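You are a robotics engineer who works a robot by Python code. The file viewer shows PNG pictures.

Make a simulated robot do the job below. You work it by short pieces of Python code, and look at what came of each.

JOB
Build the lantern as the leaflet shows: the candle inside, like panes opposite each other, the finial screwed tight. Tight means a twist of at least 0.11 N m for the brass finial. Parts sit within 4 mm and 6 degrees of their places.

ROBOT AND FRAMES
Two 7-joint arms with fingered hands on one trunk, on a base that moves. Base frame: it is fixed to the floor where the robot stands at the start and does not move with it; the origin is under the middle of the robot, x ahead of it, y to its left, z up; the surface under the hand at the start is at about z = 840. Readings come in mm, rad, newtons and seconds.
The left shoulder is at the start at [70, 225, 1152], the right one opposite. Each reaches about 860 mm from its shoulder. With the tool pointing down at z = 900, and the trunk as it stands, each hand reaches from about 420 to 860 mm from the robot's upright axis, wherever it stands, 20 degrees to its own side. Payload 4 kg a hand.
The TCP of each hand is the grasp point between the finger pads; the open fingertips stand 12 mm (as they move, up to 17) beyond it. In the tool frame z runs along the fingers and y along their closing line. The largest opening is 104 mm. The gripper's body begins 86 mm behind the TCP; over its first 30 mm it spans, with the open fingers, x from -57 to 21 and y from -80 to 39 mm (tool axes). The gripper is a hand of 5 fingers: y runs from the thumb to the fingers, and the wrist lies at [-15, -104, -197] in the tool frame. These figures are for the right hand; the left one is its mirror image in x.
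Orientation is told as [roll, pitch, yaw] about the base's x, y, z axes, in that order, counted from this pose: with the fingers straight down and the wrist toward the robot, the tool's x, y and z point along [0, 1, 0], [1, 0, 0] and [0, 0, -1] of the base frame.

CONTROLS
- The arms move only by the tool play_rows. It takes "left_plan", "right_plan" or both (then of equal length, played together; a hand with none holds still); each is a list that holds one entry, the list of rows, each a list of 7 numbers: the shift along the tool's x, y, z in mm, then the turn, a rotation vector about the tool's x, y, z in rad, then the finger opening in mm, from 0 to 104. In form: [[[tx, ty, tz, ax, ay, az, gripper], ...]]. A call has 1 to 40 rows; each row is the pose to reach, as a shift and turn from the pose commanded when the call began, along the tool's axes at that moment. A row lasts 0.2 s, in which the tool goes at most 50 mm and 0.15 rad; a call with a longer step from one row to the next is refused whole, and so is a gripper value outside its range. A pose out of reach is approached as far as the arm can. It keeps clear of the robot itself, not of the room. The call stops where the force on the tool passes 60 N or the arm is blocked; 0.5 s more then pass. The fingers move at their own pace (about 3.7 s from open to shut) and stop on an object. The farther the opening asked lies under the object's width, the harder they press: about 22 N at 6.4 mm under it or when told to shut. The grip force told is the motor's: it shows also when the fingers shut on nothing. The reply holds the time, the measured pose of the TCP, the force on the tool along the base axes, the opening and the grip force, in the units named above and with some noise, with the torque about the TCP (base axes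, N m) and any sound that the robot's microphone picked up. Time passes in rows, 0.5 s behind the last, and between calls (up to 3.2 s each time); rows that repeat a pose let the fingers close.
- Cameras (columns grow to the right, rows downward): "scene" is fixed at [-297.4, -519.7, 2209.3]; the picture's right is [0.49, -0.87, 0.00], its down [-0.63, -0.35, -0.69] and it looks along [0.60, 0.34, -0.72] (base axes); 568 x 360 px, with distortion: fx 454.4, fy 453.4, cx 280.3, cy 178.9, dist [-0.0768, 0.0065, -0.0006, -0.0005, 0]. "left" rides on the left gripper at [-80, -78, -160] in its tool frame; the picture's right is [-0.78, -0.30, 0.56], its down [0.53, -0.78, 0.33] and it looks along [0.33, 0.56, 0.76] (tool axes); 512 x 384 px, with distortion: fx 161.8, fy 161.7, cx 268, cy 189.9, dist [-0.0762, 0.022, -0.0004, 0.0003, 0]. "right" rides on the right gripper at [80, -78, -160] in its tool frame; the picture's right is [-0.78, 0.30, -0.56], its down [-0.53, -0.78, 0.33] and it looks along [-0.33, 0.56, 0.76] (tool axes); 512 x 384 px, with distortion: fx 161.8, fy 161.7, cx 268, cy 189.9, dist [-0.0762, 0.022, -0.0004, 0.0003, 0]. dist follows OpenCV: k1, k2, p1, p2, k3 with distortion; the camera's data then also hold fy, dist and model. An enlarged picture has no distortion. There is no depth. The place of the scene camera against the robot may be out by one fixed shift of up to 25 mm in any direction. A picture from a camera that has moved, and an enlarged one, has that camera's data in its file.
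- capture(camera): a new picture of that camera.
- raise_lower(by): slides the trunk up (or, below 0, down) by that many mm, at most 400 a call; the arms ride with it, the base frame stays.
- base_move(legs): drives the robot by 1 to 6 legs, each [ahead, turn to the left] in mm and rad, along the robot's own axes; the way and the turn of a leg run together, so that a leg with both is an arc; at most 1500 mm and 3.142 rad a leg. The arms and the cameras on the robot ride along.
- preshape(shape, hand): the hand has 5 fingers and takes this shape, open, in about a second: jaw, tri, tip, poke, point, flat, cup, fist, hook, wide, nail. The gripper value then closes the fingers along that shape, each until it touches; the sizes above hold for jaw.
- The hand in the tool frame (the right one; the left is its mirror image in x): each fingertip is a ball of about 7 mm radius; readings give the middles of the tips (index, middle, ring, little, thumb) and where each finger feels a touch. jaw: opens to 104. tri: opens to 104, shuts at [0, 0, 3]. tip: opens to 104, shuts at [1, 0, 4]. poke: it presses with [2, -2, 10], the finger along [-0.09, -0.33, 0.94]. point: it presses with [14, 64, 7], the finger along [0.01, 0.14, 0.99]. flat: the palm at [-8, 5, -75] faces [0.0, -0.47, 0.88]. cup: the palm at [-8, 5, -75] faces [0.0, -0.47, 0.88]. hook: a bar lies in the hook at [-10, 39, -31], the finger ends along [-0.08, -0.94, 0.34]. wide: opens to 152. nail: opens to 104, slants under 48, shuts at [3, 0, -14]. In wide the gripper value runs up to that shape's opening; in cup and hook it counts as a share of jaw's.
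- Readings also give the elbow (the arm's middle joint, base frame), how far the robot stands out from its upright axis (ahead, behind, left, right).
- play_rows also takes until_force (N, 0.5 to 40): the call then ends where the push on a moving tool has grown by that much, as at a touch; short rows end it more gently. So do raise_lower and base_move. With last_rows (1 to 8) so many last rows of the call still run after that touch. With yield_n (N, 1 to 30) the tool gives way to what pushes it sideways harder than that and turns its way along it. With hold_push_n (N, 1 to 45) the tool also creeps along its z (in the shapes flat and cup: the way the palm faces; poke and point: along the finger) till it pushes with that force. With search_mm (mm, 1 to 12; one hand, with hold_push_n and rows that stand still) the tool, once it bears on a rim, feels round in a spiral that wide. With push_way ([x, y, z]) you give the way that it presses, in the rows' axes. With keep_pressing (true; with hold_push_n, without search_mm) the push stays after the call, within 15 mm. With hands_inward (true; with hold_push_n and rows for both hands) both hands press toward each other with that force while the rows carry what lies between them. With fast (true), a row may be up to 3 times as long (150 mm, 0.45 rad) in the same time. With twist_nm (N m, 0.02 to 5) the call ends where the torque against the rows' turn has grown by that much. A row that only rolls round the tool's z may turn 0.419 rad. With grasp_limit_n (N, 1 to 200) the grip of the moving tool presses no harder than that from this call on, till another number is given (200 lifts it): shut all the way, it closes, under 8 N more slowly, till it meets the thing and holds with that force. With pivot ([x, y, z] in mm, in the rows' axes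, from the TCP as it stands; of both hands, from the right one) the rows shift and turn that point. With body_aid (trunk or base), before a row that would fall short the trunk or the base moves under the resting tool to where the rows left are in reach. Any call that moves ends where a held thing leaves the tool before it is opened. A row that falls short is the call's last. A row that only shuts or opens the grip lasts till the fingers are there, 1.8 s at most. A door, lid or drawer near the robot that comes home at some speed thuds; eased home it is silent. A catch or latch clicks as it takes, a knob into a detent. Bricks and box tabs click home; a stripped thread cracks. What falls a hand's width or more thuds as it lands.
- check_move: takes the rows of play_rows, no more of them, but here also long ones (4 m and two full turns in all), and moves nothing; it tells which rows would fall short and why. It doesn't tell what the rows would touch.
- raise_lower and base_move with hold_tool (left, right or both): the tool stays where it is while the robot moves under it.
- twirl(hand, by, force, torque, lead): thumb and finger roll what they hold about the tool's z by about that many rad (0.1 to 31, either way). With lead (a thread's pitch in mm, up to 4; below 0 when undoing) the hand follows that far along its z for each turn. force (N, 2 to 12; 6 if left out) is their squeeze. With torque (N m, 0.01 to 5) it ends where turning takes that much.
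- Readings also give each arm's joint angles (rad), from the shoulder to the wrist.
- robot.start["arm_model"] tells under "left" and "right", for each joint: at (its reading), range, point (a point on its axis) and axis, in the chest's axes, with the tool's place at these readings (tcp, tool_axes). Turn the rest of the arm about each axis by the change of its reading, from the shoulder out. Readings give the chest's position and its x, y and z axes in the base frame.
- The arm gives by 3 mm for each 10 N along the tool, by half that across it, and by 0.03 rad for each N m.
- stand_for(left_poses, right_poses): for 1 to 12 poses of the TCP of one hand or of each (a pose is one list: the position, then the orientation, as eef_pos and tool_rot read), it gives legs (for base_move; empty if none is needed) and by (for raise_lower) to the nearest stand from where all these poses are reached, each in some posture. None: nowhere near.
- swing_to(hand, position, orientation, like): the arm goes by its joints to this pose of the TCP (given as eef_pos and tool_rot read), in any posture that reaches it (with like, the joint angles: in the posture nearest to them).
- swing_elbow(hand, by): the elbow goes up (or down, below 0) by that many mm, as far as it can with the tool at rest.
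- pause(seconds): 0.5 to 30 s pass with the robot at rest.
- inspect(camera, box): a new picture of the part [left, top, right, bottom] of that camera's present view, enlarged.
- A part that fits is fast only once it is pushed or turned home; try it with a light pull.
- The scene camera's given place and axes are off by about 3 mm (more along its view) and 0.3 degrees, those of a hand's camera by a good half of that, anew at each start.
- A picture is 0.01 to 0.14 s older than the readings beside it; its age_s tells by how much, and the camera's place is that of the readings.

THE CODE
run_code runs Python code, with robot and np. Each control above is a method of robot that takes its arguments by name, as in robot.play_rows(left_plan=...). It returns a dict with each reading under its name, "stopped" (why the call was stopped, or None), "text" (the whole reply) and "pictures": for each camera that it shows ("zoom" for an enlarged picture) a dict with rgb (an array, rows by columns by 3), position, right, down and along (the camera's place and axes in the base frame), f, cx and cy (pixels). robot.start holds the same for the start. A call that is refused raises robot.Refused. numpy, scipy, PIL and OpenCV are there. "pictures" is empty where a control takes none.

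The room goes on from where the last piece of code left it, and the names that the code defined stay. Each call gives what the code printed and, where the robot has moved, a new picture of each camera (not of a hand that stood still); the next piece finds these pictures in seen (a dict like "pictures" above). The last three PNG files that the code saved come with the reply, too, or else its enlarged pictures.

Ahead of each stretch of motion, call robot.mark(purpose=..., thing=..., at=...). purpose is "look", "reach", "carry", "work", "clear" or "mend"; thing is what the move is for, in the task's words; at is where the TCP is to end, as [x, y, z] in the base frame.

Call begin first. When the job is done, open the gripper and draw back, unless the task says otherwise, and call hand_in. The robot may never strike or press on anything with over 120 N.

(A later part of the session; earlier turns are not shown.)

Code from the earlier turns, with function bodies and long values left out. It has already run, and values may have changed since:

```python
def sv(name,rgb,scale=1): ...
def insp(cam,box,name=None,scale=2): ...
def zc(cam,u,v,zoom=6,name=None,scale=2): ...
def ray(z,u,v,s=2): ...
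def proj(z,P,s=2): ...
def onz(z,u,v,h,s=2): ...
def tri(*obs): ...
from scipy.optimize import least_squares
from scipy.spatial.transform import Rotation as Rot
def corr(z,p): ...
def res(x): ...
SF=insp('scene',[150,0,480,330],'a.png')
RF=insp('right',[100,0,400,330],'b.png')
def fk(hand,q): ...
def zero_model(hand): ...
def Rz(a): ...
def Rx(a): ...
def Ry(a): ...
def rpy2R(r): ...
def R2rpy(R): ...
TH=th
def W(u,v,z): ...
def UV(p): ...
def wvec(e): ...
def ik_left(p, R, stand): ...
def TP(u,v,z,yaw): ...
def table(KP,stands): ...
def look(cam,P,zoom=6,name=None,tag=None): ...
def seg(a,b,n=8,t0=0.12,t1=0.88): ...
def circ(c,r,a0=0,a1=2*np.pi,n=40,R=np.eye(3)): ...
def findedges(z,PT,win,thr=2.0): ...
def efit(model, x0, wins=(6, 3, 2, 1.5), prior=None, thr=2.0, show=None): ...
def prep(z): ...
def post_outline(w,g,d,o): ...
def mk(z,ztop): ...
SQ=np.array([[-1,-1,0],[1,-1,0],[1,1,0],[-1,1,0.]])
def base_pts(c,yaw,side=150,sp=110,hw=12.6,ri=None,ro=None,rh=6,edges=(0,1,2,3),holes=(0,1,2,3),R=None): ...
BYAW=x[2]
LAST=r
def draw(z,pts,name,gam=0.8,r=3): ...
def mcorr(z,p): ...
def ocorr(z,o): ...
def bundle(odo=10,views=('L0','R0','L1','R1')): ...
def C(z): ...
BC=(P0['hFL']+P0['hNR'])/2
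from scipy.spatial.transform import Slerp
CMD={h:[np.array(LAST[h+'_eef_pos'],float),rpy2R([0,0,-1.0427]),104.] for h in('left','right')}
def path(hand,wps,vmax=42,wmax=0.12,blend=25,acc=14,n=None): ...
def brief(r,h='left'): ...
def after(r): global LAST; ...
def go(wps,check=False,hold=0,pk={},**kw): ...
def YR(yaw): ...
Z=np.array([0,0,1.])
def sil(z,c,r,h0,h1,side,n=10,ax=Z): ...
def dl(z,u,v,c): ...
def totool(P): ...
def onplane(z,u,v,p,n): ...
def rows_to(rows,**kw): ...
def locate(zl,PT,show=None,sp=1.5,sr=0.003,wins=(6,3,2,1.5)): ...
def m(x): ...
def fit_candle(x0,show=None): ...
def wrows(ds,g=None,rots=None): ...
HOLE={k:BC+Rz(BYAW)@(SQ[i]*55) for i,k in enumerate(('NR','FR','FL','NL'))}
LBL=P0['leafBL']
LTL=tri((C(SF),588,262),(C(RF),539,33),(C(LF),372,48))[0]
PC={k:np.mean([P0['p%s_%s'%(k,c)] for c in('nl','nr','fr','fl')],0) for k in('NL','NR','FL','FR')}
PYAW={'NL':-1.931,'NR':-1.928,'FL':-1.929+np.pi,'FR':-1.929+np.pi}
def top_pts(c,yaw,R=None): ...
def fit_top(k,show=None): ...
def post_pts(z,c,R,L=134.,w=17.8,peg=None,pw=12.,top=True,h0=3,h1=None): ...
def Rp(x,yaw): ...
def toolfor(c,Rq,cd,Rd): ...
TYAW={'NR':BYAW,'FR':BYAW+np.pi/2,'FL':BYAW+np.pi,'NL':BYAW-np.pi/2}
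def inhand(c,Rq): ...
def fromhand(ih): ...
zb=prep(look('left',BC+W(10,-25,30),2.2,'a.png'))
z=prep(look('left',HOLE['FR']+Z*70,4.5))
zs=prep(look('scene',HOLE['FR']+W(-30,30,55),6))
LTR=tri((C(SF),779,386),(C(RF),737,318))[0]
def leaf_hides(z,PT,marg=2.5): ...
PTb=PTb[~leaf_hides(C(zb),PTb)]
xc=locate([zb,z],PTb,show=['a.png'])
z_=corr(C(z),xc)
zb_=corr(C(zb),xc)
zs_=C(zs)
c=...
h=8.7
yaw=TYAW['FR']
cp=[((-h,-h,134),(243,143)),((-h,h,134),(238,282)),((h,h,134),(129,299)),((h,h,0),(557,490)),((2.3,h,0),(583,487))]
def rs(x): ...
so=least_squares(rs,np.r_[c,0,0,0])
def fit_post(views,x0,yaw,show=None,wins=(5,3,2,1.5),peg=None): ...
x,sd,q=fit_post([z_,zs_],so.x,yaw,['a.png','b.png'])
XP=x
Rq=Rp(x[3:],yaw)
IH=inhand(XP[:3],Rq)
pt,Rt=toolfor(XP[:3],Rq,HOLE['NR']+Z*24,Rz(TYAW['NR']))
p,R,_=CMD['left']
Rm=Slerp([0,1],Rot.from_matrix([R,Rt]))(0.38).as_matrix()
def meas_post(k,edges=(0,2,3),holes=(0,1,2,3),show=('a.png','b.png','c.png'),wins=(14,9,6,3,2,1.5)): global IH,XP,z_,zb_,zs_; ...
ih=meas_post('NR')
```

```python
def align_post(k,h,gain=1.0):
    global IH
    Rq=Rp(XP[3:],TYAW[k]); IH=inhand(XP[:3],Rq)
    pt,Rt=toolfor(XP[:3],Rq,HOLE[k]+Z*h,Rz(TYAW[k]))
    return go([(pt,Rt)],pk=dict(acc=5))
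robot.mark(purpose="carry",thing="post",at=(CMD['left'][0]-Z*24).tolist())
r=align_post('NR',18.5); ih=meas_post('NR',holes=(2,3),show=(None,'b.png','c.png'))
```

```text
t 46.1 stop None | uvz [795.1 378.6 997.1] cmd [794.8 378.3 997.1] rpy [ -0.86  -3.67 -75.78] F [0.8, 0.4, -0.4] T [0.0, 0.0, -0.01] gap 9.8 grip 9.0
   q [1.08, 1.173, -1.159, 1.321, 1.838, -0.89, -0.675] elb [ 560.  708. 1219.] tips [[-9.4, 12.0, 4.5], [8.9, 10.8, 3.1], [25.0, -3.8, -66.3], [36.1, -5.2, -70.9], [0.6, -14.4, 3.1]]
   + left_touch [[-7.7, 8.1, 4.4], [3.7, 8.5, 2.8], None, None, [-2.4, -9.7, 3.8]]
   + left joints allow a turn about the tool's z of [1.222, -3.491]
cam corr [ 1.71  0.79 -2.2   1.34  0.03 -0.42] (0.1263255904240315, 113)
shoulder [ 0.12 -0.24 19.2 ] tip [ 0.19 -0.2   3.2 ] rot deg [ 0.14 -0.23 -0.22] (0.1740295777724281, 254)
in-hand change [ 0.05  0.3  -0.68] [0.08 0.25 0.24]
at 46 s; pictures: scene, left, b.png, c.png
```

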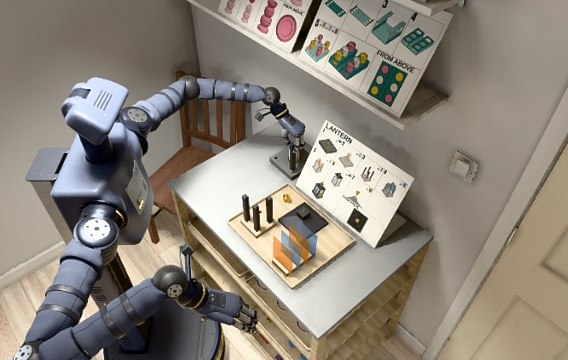

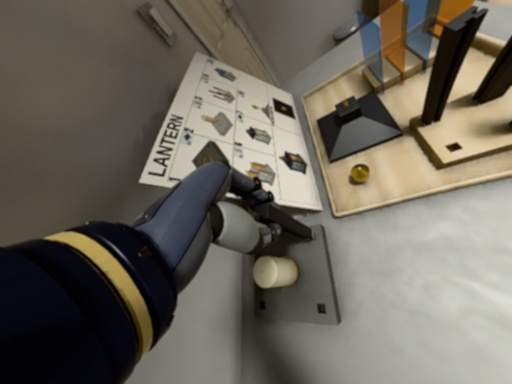

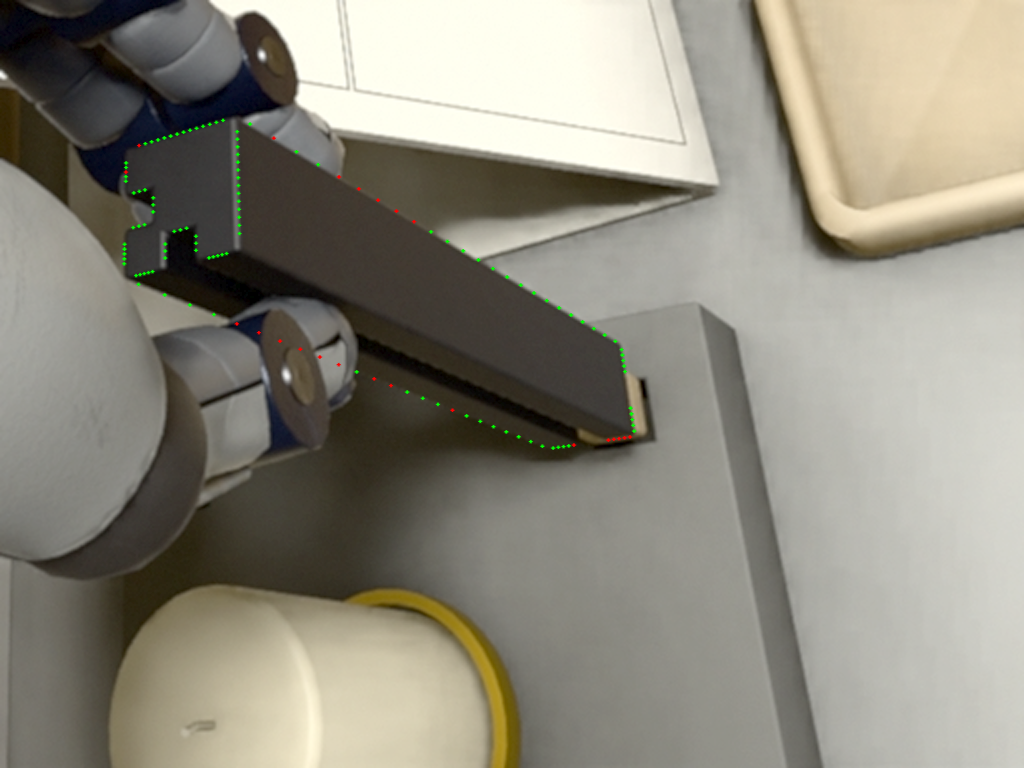

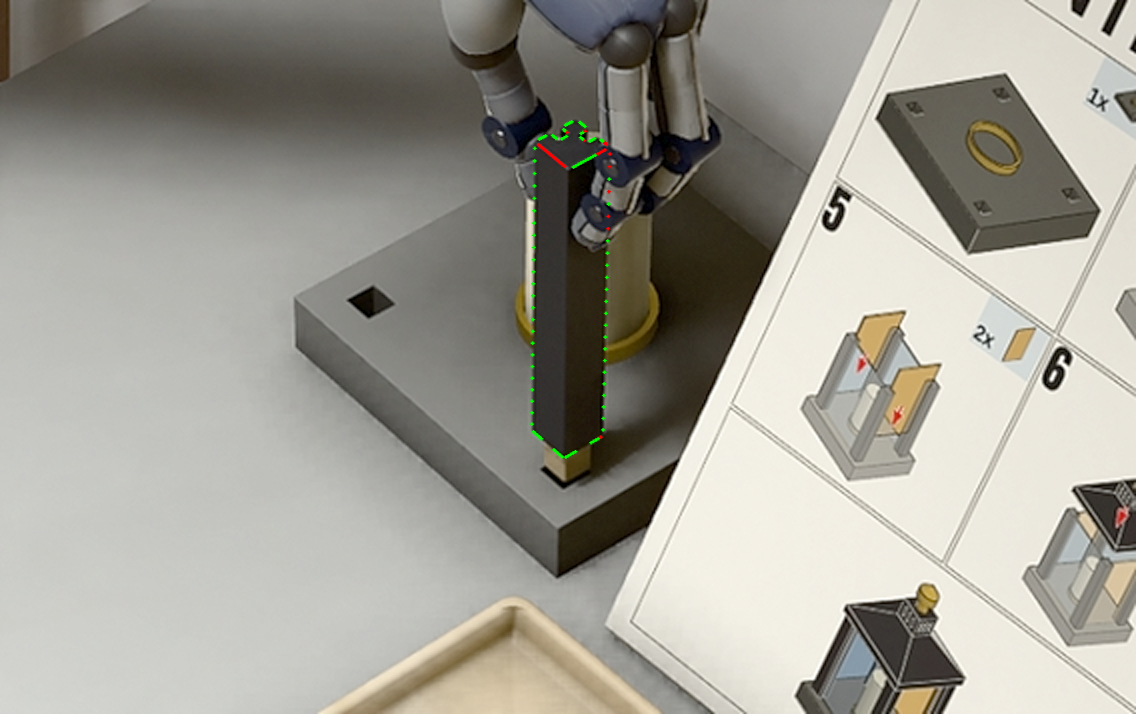

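```python
def down(hs,lat=np.zeros(3),force=4,**kw):
    z0=CMD['left'][0][2]; zm=LAST['left_eef_pos'][2]
    r=rows_to(wrows([lat-Z*h for h in hs]),until_force=force,**kw)
    if r['stopped']: CMD['left'][0][2]=r['left_eef_pos'][2]
    print('went down',round(zm-r['left_eef_pos'][2],1)); return r
def brief(r,h='left'):
    rp=np.degrees(R2rpy(Rz(-TH)@rpy2R(r[h+'_tool_rot'])))
    print('t',r['clock'],'stop',(r['stopped'] or '-')[:90],'| uvz',UV(np.array(r[h+'_eef_pos'])).round(1),'cmd',UV(CMD[h][0]).round(1),'rpy',rp.round(2),'F',r[h+'_contact_force'],'T',r[h+'_torque'],'gap',r[h+'_finger_gap'],'grip',r[h+'_grip_force'])
    print('   q',r[h+'_joint angles'],'elb',UV(np.array(r[h+'_elbow'])).round(0),'tips',[r[h+'_fingertips'][i] for i in(0,1,4)])
    for k in r:
        if k not in robot.start and 'allow a turn' not in k and not k.startswith('stopped in') and not k.startswith('right_mean'): print('   +',k,r[k])
r=down([1,2.5,4,6,9,12,15,17,19,20.5,22],W(-0.2,0.2,0),3.5)
ih=meas_post('NR',holes=(2,3),show=(None,'b.png','c.png'))
```

```text
t 49.0 stop stopped in row 11 (left hand): the force on the tool changed by as much as was asked; the  | uvz [794.  378.6 977.3] cmd [794.6 378.5 975.1] rpy [ -0.86  -3.84 -75.72] F [0.2, -0.7, 1.2] T [0.02, -0.01, 0.02] gap 9.8 grip 13.5
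   q [1.044, 1.159, -1.155, 1.3, 1.845, -0.859, -0.702] elb [ 558.  707. 1208.] tips [[-9.4, 12.0, 4.5], [9.9, 9.2, 2.7], [1.2, -12.6, 1.0]]
   + left_touch [[-5.5, 8.1, 3.5], [4.1, 7.8, 4.0], None, None, [-0.8, -8.0, 3.2]]
went down 19.8
cam corr [ 0.67  0.47 -0.77  0.64  0.29 -0.44] (0.13305883051083528, 108)
shoulder [ 0.08 -0.09  1.05] tip [  0.12   0.09 -14.95] rot deg [ 0.64 -0.13 -0.43] (0.21130053647666144, 252)
in-hand change [ 0.16  0.5  -2.36] [0.59 0.25 0.44]
at 49 s; pictures: scene, left, b.png, c.png
```

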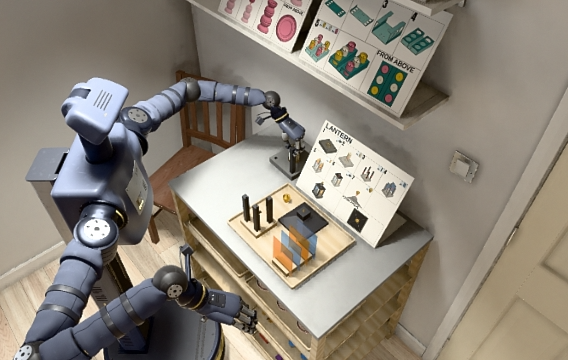

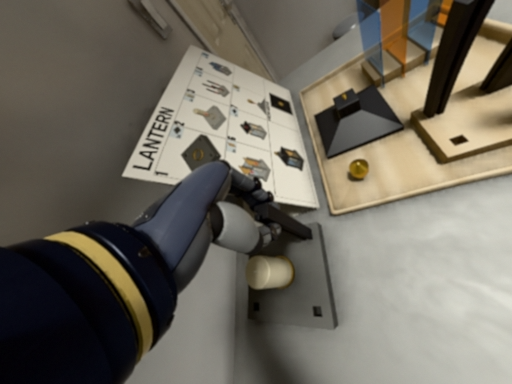

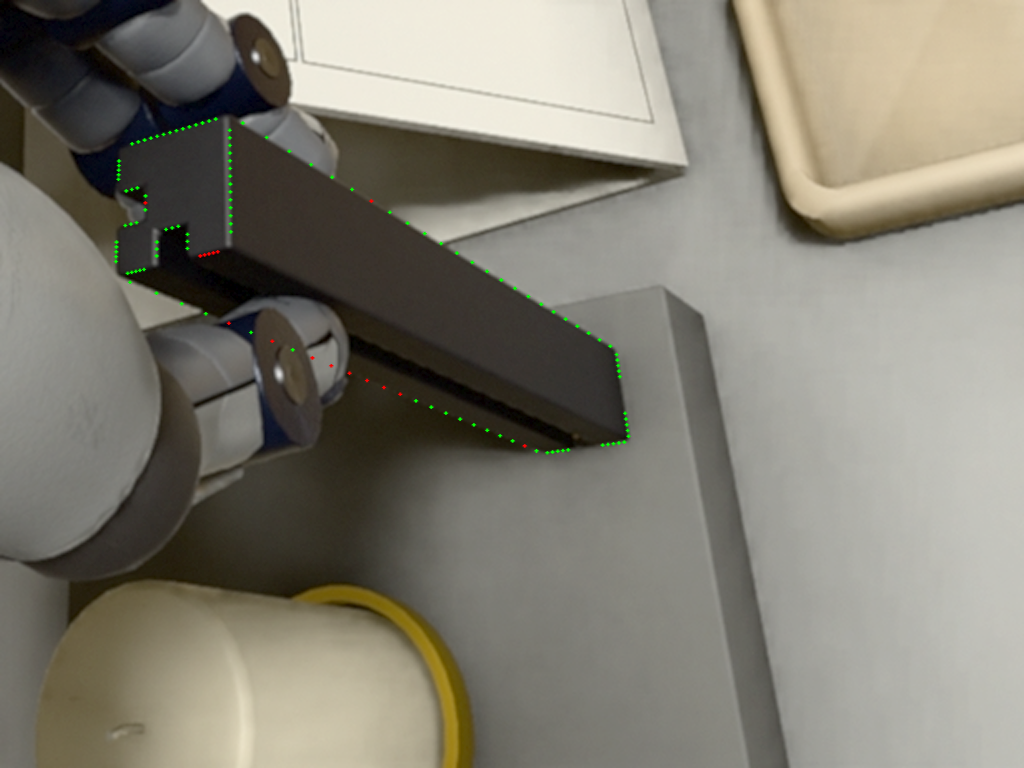

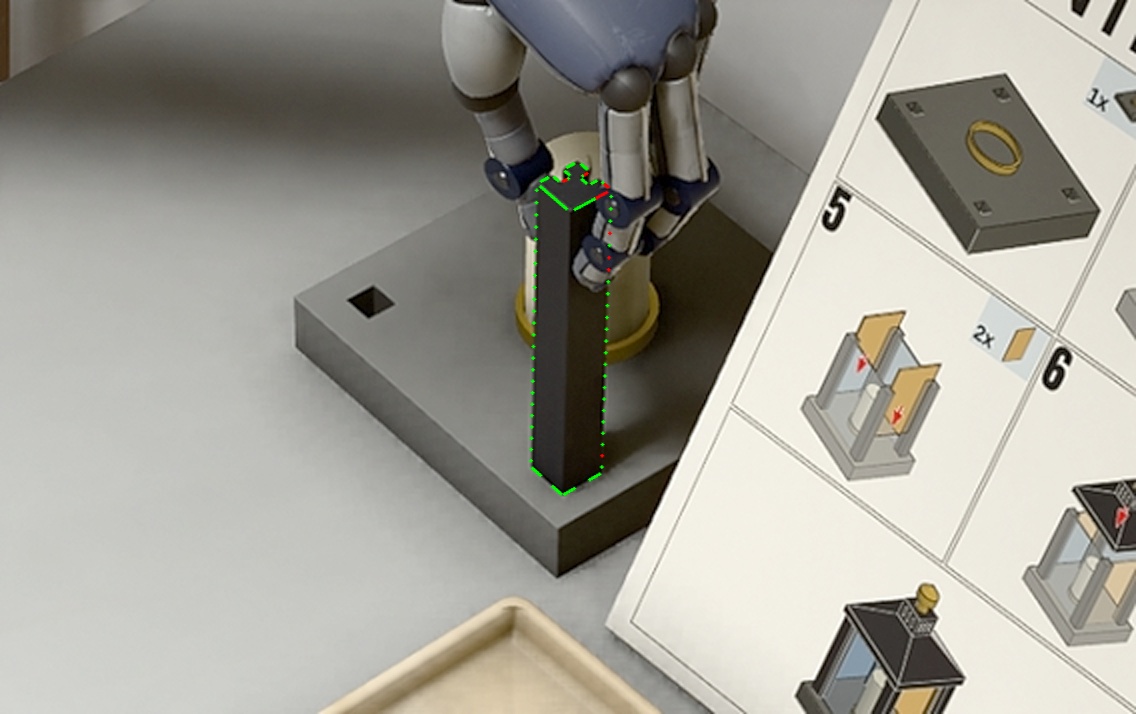

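```python
robot.mark(purpose="work",thing="post",at=(CMD['left'][0]-Z*1).tolist())
IH=ih
r=rows_to(wrows([-Z*h for h in(1,2,3,4,5)]),grasp_limit_n=20)
IH=inhand(XP[:3],Rp(XP[3:],TYAW['NR']))
ih=meas_post('NR',holes=(2,3),show=(None,'b.png',None))
```

```text
t 50.4 stop - | uvz [795.5 379.3 977.5] cmd [794.6 378.5 972.3] rpy [ -0.86  -4.01 -75.37] F [1.8, 0.7, 8.1] T [0.01, 0.05, 0.15] gap 7.8 grip 20.3
   q [1.037, 1.155, -1.152, 1.293, 1.848, -0.852, -0.705] elb [ 560.  707. 1209.] tips [[-14.1, 11.7, 4.2], [8.4, 4.6, 2.3], [-1.6, -12.1, 1.8]]
   + left_touch [[-12.1, 7.3, 4.2], [2.9, 3.0, 1.8], None, None, [-3.3, -6.8, 2.2]]
cam corr [ 1.37  0.1  -1.51  0.32  0.3   0.47] (0.10776782630291053, 104)
shoulder [0.06 0.06 0.91] tip [  0.28   0.35 -15.09] rot deg [ 1.08 -0.75 -2.57] (0.18595503408939237, 248)
in-hand change [ 0.02 -0.16  0.13] [0.31 0.56 2.18]
at 50 s; pictures: scene, b.png
```

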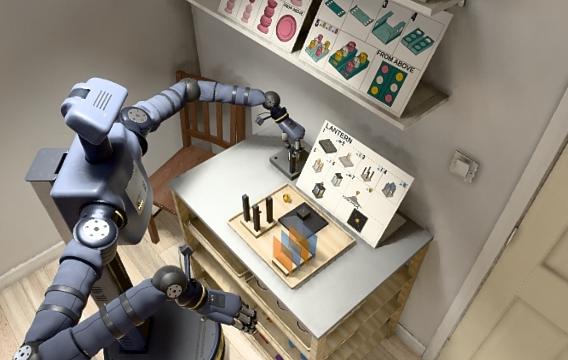

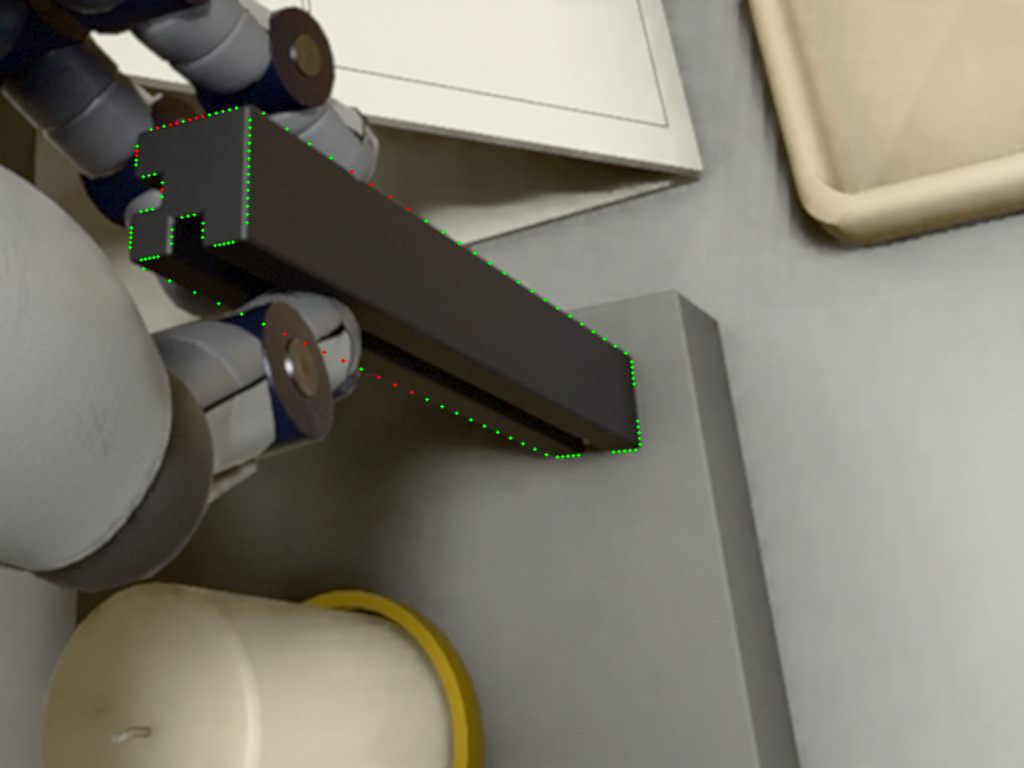

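```python
r=rows_to(wrows([W(-0.3,0.3,-1)*h if h<3 else W(-0.9,0.9,-h) for h in(1.5,3,4.5,6)]))
IH=inhand(XP[:3],Rp(XP[3:],TYAW['NR']))
ih=meas_post('NR',holes=(2,3),show=(None,'b.png',None))
z=look('left',W(850,100,990),6,'a.png')
zs=look('scene',HOLE['NR'],6); im=np.asarray(zs['rgb'])[140:220,224:344]; sv('c.png',255*(im/255.)**0.6,8)
```

```text
t 51.7 stop - | uvz [794.8 379.4 972. ] cmd [793.7 379.4 966.3] rpy [ -0.8   -4.13 -75.66] F [2.1, 1.9, 10.9] T [0.02, -0.04, -0.11] gap 10.2 grip 20.2
   q [1.026, 1.155, -1.15, 1.293, 1.852, -0.845, -0.717] elb [ 559.  704. 1206.] tips [[-5.8, 14.4, 5.0], [9.5, 2.7, -0.3], [-0.2, -12.0, 2.1]]
   + left_touch [[-3.7, 10.9, 3.8], [5.2, 0.5, 3.4], None, None, [-1.5, -7.3, 2.3]]
cam corr [ 1.43  0.04  0.32 -0.25 -1.2  -0.25] (0.12297440508582096, 91)
shoulder [-0.72 -0.79  2.68] tip [ -0.64  -0.53 -13.32] rot deg [ 0.9  -0.31  1.53] (0.22220951383604118, 250)
in-hand change [-0.99  0.74 -1.71] [-0.15 -0.18 -4.13]
at 52 s; pictures: scene, left, b.png, a.png, c.png
```

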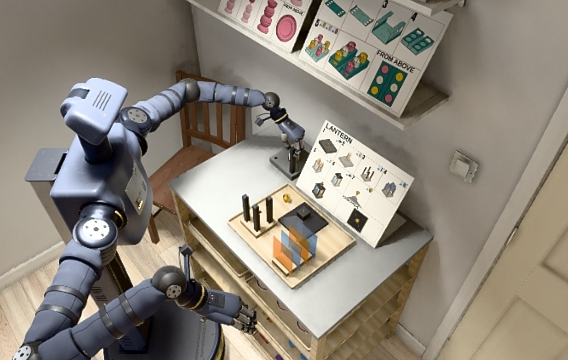

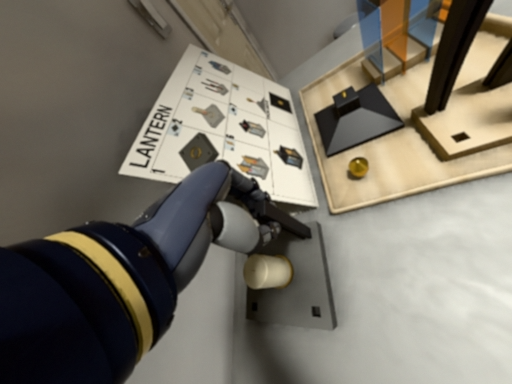

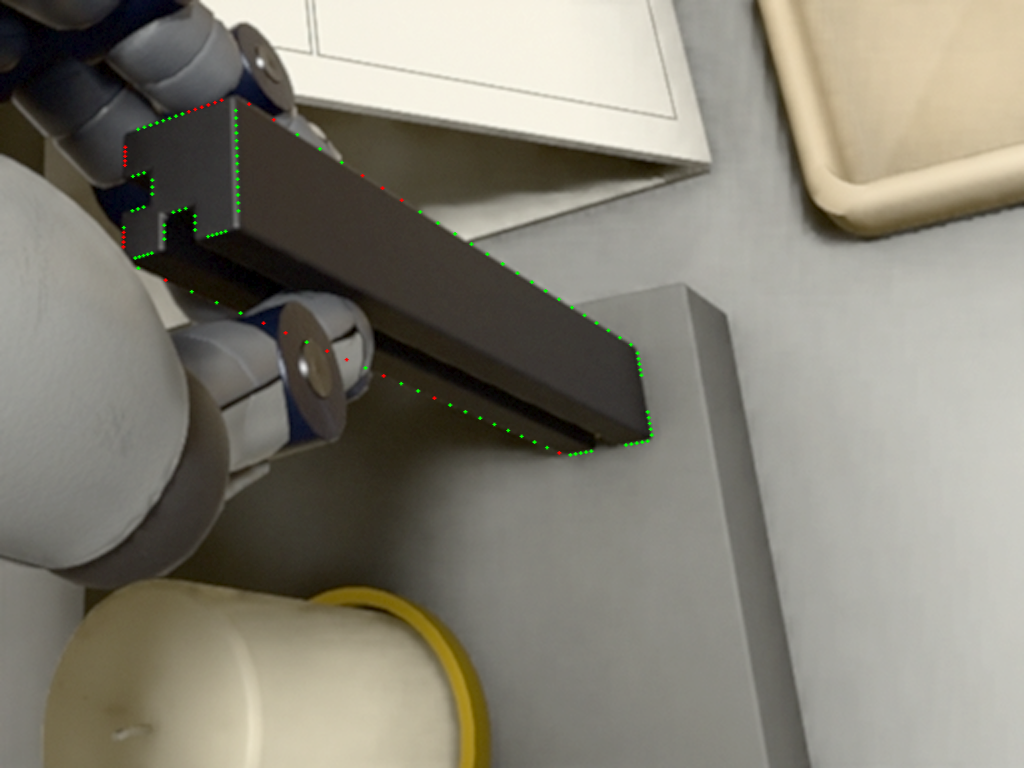

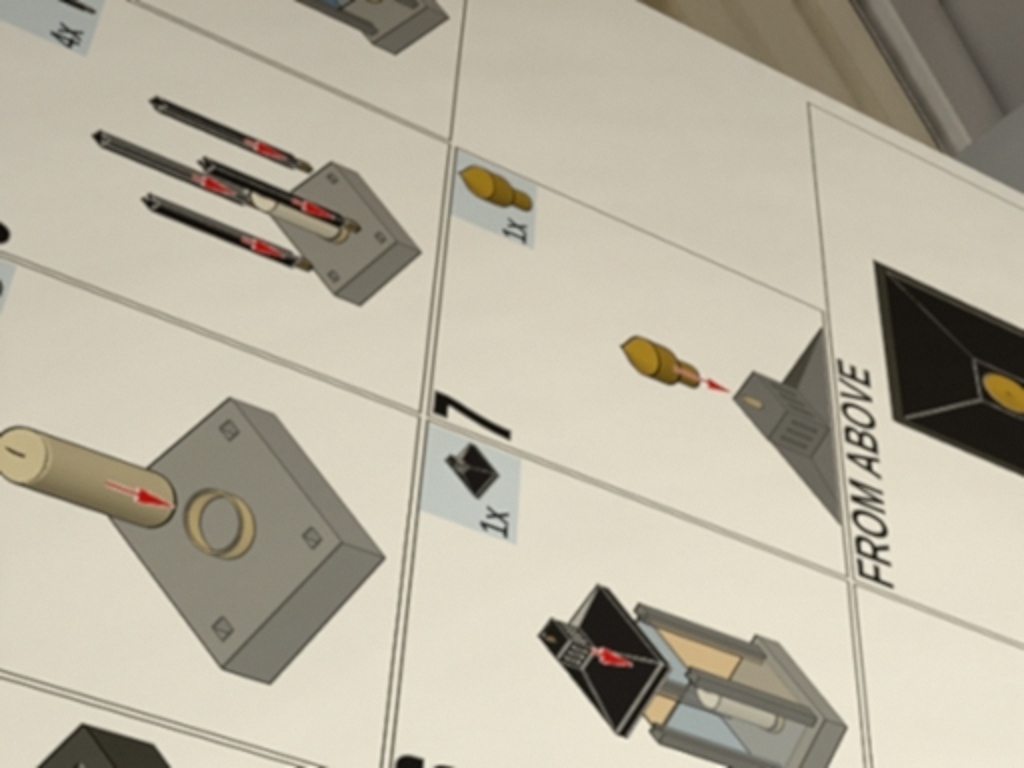

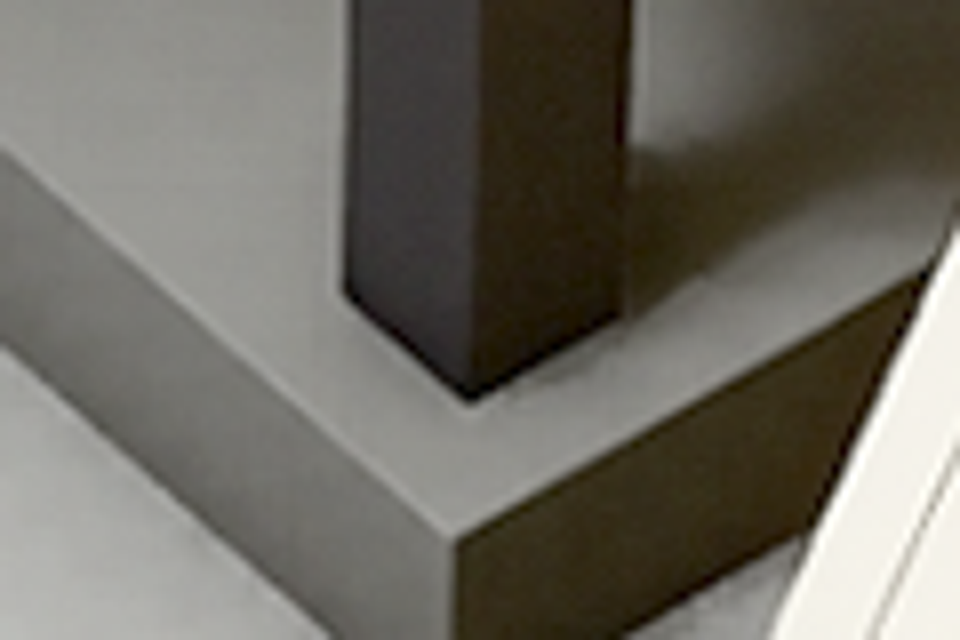

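```python
p,R,_=CMD['left']
robot.mark(purpose="clear",thing="post",at=(p+Z*80).tolist())
r=rows_to(wrows([Z*3,Z*6],g=0)+wrows([Z*6],g=34))
p=CMD['left'][0]
robot.mark(purpose="reach",thing="post",at=(PC['FR']-Z*18).tolist())
r=go([(p+Z*75,None,36),(PC['FR']+W(20,10,80),YR(-0.5),70)],pk=dict(blend=30))
r=after(robot.preshape(shape='tip',hand='left')); CMD['left'][2]=104; print(r['left_fingertips'])
def check_base(show=None,edges=(2,3),holes=(2,3)):
    zs=prep(look('scene',BC+Z*40,6))
    def m(x):
        c=np.array([x[0],x[1],BC[2]]); K=c+(SQ*75)@Rz(x[2]).T
        return [(C(zs),np.vstack([base_pts(c,x[2],edges=edges,holes=holes),seg(K[0],K[1],10,0.03,0.35)]))]
    x,sd,q=efit(m,[*BC[:2],BYAW],show=show); print('base shift',UV(np.r_[x[:2]-BC[:2],0]).round(2),np.degrees(x[2]-BYAW).round(2),q); return x
check_base(['a.png'])
```

```text
t 53.6 stop - | uvz [794.7 379.1 972.1] cmd [793.7 379.4 972.3] rpy [ -0.86  -3.61 -75.6 ] F [0.1, 0.9, 0.2] T [-0.05, -0.01, -0.01] gap 33.9 grip 0.0
   q [1.026, 1.157, -1.15, 1.297, 1.848, -0.85, -0.71] elb [ 559.  704. 1206.] tips [[-6.8, 24.3, 4.3], [9.3, 23.4, 4.7], [0.2, -25.2, 2.5]]
t 57.1 stop - | uvz [ 576.1  250.8 1078.1] cmd [ 575.4  250.6 1076.8] rpy [-0.29 -0.17 -0.43] F [-0.6, -0.1, -0.3] T [0.0, -0.02, -0.01] gap 69.2 grip 0.0
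   q [1.375, 0.709, -1.358, 2.077, 0.857, -1.96, 1.866] elb [ 592.  551. 1230.] tips [[-8.9, 42.4, 4.4], [9.3, 41.7, 3.6], [0.8, -42.8, 3.4]]
t 58.0 stop - | uvz [ 576.5  251.3 1077.8] cmd [ 575.4  250.6 1076.8] rpy [-0.17 -0.06 -0.66] F [1.1, 0.4, -0.5] T [0.0, 0.01, 0.01] gap 99.4 grip 0.0
   q [1.374, 0.71, -1.356, 2.075, 0.857, -1.958, 1.862] elb [ 592.  551. 1230.] tips [[-1.1, 58.2, 3.4], [10.4, -2.2, -44.3], [0.0, -60.0, 0.9]]
[[-1.1, 58.2, 3.4], [10.4, -2.2, -44.3], [24.5, -6.4, -54.9], [36.2, -9.4, -62.3], [0.0, -60.0, 0.9]]
base shift [ 0.39 -0.26  0.  ] -0.51 (0.28722651975879604, 51)
at 58 s; pictures: scene, left, a.png
```

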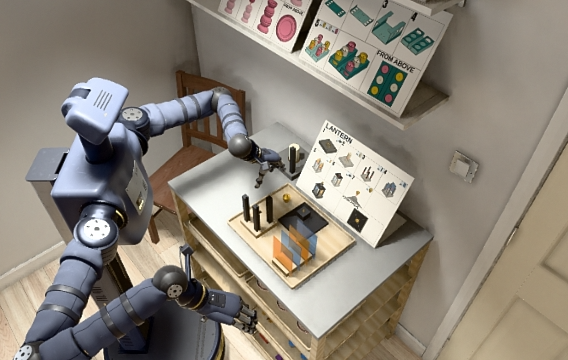

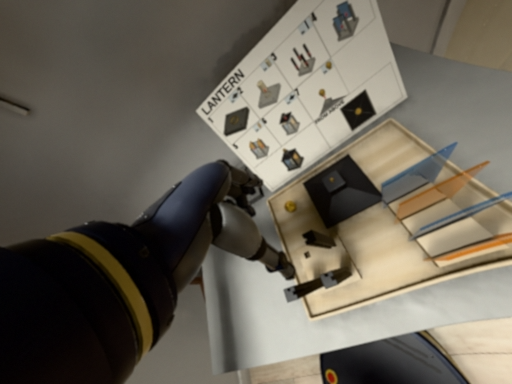

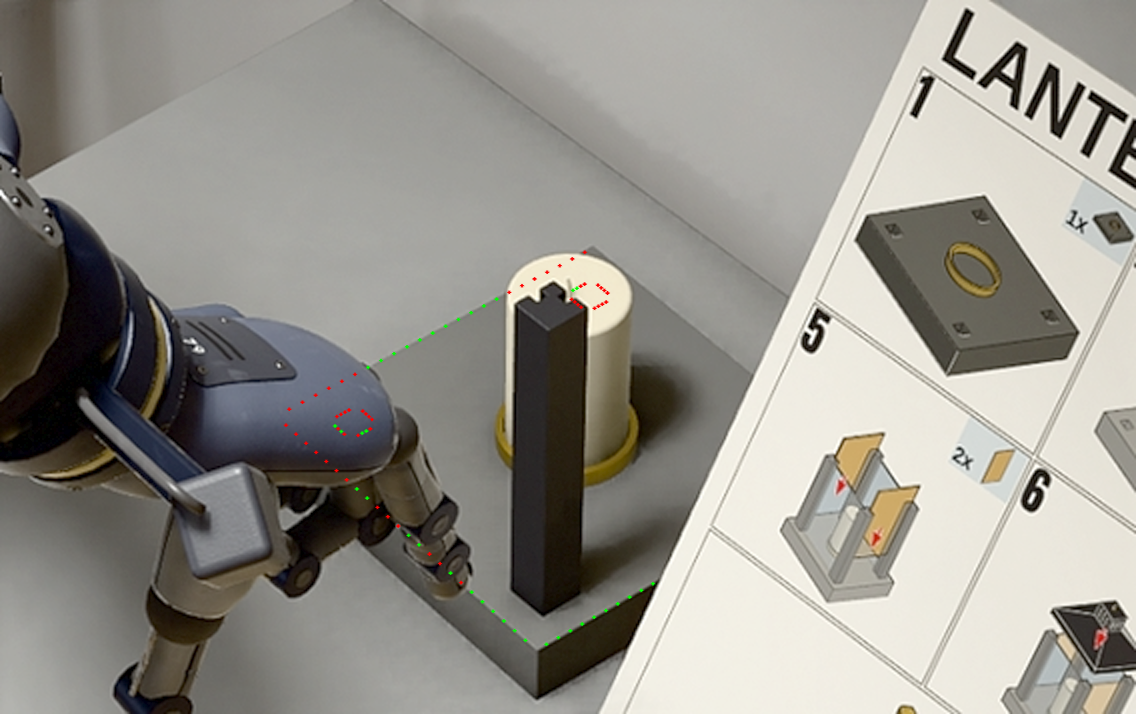

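```python
CMD['left'][2]=34
r=go([(PC['FR']+W(-0.3,0,45),YR(-0.5)),(PC['FR']+W(-0.3,0,16),)],pk=dict(vmax=8,acc=4,blend=20))
x,z,zs=fit_top('FR',['a.png']); print((np.r_[x[:2],PC['FR'][2]]-r['left_eef_pos'])@CMD['left'][1]); print(r['left_fingertips'])
zs=look('scene',CMD['left'][0],6); p,R,_=CMD['left']
draw(C(zs),[p+R@[2,y,h] for y in(-10,0,10,20) for h in (-20,-30)],'b.png',0.6,2)
check_base(['c.png'],holes=(3,))
```

```text
t 60.6 stop - | uvz [ 555.2  240.5 1014.3] cmd [ 555.1  240.6 1012.8] rpy [-0.11 -0.06 -0.55] F [-0.1, -0.8, 0.6] T [0.0, -0.01, 0.05] gap 34.1 grip 0.1
   q [1.424, 0.658, -1.632, 2.059, 0.831, -1.812, 2.054] elb [ 594.  530. 1238.] tips [[0.2, 24.1, 3.8], [9.2, -4.6, -47.1], [0.8, -25.0, 3.3]]
seen minus map (uv) [1.189 0.901 0.   ] -0.39134031302268 (0.27558289126645646, 57)
[ 0.966  1.431 17.528]
[[0.2, 24.1, 3.8], [9.2, -4.6, -47.1], [24.9, -7.7, -56.2], [36.9, -7.9, -62.2], [0.8, -25.0, 3.3]]
base shift [-0.32  0.11  0.  ] -0.02 (0.06540548917105075, 67)
at 61 s; pictures: scene, left, a.png, b.png, c.png
```

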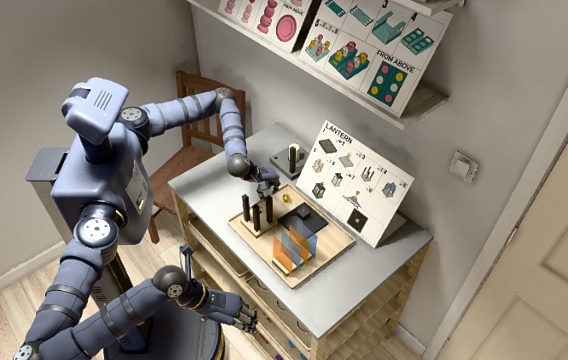

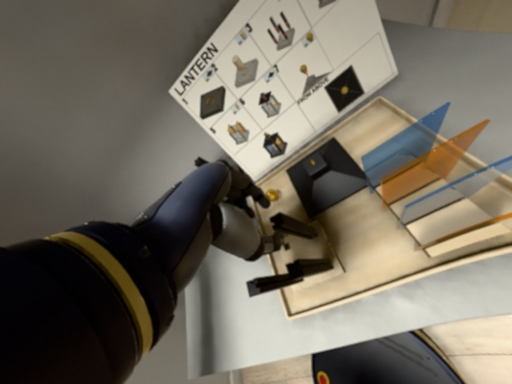

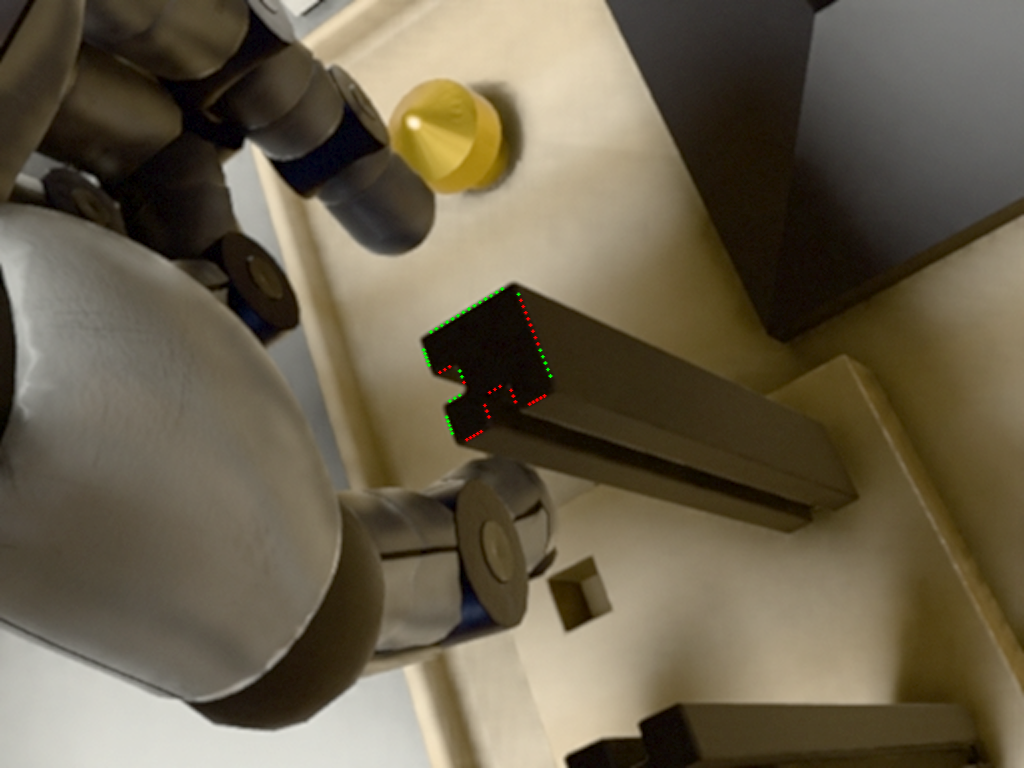

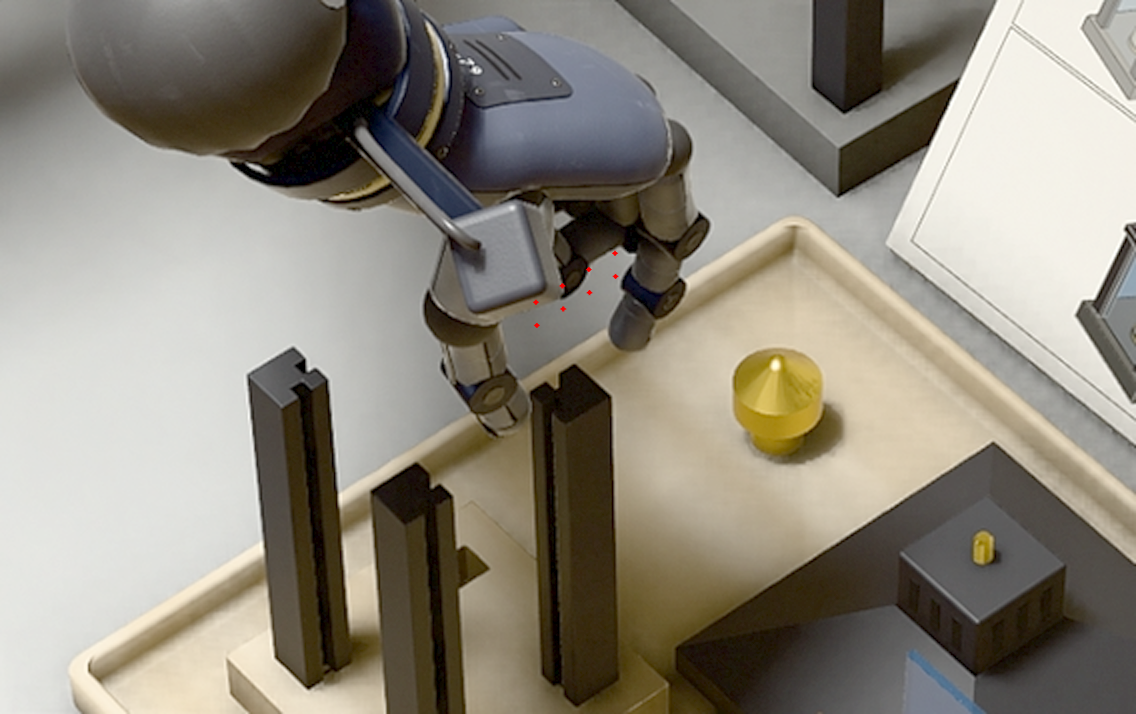

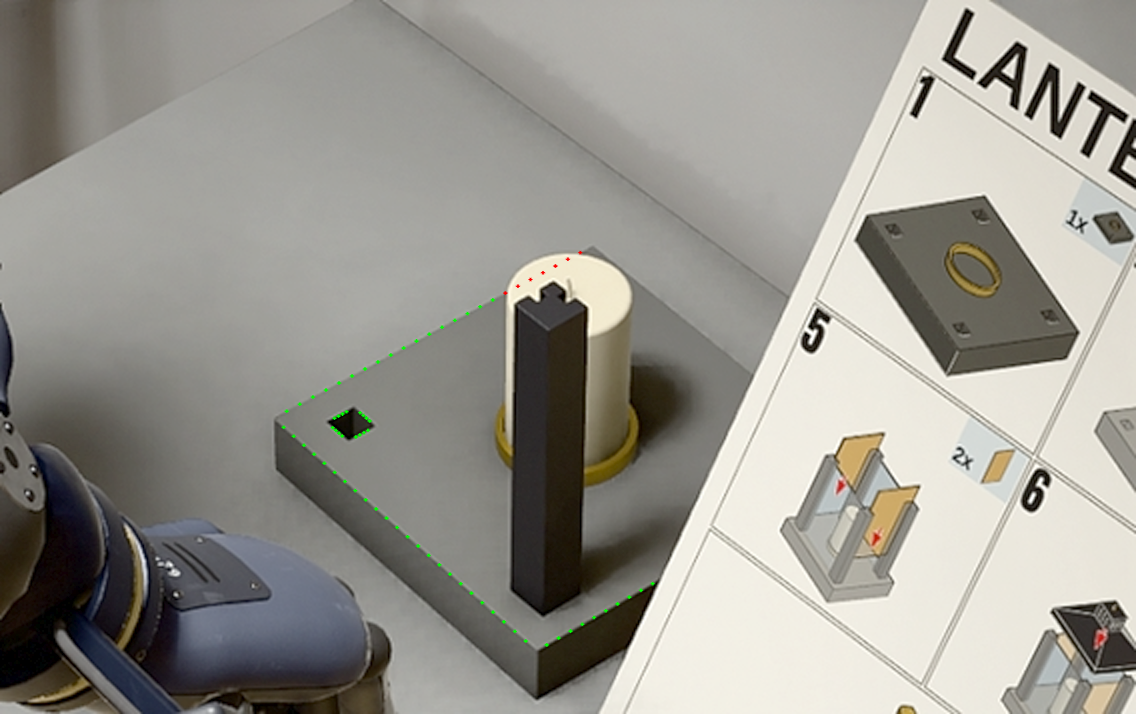

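```python
def grasp(dx,dy,dz,g1,limit,g0=None):
    p,R,g=CMD['left']; rows,end=path('left',[(p+R@[dx,dy,dz],None,g0 or g)],acc=8)
    last=rows[-1].copy(); last[6]=g1
    return rows_to(np.vstack([rows,rows[-1],last]),grasp_limit_n=limit)
r=grasp(0.5,0.9,34,0,16)
z=prep(look('left',PC['FR']-Z*40,4.5)); draw(C(z),None,'a.png',0.6)
```

```text
t 63.6 stop - | uvz [556.1 243.  978.5] cmd [556.  241.  978.8] rpy [-0.11 -0.06 -0.55] F [0.5, 0.2, 0.4] T [0.05, 0.01, -0.01] gap 14.0 grip 16.3
   q [1.36, 0.651, -1.667, 2.028, 0.756, -1.766, 2.07] elb [ 590.  532. 1222.] tips [[-0.7, 13.0, 4.3], [8.0, -3.7, -51.8], [0.2, -13.5, 2.8]]
   + left_mean force [0.04, 0.11, 0.3]
   + left_touch [[0.6, 10.0, 3.0], None, None, None, [1.0, -8.5, 2.5]]
at 64 s; pictures: scene, left, a.png
```

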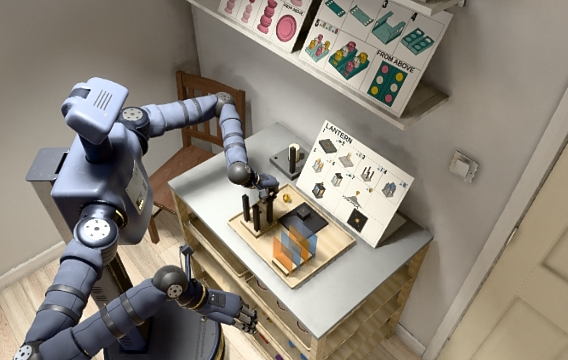

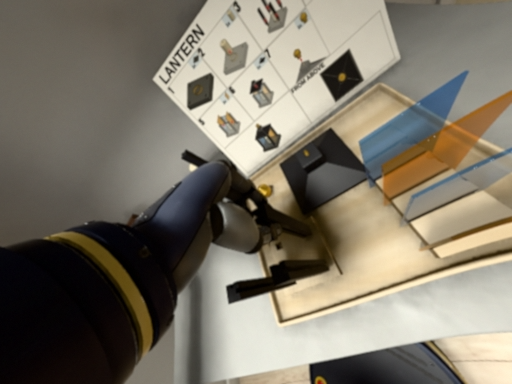

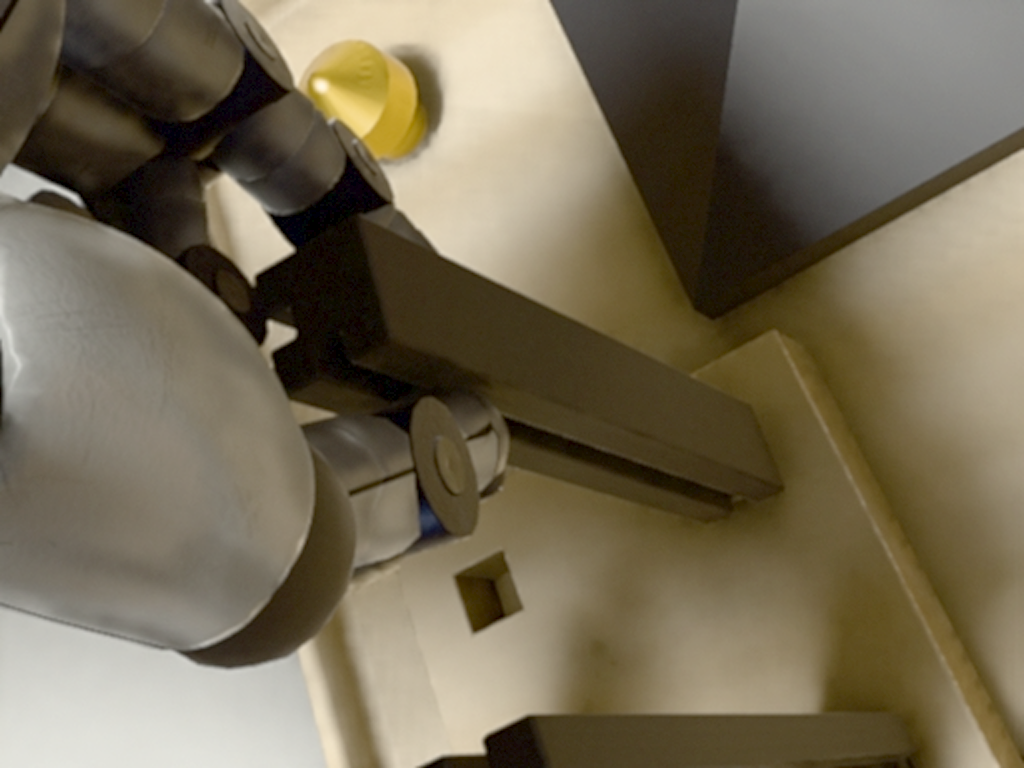

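```python
def carry(lift,wps,pk={},**kw):
    # slow straight lift, flowing into the path
    p,R,g=CMD['left']; pre=np.array(wrows([Z*h for h in lift]))
    CMD['left']=[p+Z*lift[-1],R,g]; rows,end=path('left',wps,**pk); CMD['left']=[p,R,g]
    rows[:,:3]+=pre[-1,:3]; rows=np.vstack([pre,rows[1:]])
    ck=robot.check_move(left_plan=[rows.tolist()])['text']
    if not ck.startswith('every row'): raise Exception(ck)
    r=robot.play_rows(left_plan=[rows.tolist()],**kw); CMD['left']=end; return after(r)
c0=PC['FR']-Z*134; Rq=Rz(PYAW['FR']); IH=inhand(c0,Rq)
pt,Rt=toolfor(c0,Rq,HOLE['FR']+Z*25,Rz(TYAW['FR'])); print(UV(pt),np.degrees(R2rpy(Rz(-TH)@Rt)))
robot.mark(purpose="carry",thing="post",at=(pt-Z*25).tolist())
p=CMD['left'][0]
r=carry((3,9,17),[(p+Z*55,),(W(735,425,1083),Rt),(W(835,425,1085),),(pt+Z*75,),(pt,)],pk=dict(blend=32,vmax=38,acc=9))
ih=meas_post('FR',holes=(2,3))
```

```text
[ 903.586  374.783 1003.618] [ 0.     0.    -2.538]
t 68.2 stop - | uvz [ 901.7  375.  1003.3] cmd [ 903.6  374.8 1003.6] rpy [-0.11 -0.11 -2.38] F [0.4, -0.3, -0.1] T [0.02, -0.04, -0.03] gap 13.4 grip 16.0
   q [1.433, 0.925, -1.592, 1.115, 0.995, -1.03, 1.052] elb [ 593.  622. 1247.] tips [[-1.1, 13.0, 4.2], [8.2, -2.4, -58.3], [-0.5, -12.9, 3.4]]
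   + left_touch [[-1.6, 11.1, 4.0], None, None, None, [-0.3, -8.4, 2.9]]
cam corr [ 0.13  0.65 -2.13 -1.33  1.2  -1.54] (0.1448516807601549, 114)
shoulder [-2.01  0.02 23.6 ] tip [-2.6  -0.07  7.61] rot deg [-0.34  2.11 -2.2 ] (0.13382698514076183, 135)
in-hand change [-0.07 -2.01  1.4 ] [ 2.09 -0.43  2.2 ]
at 68 s; pictures: scene, left, a.png, b.png, c.png
```

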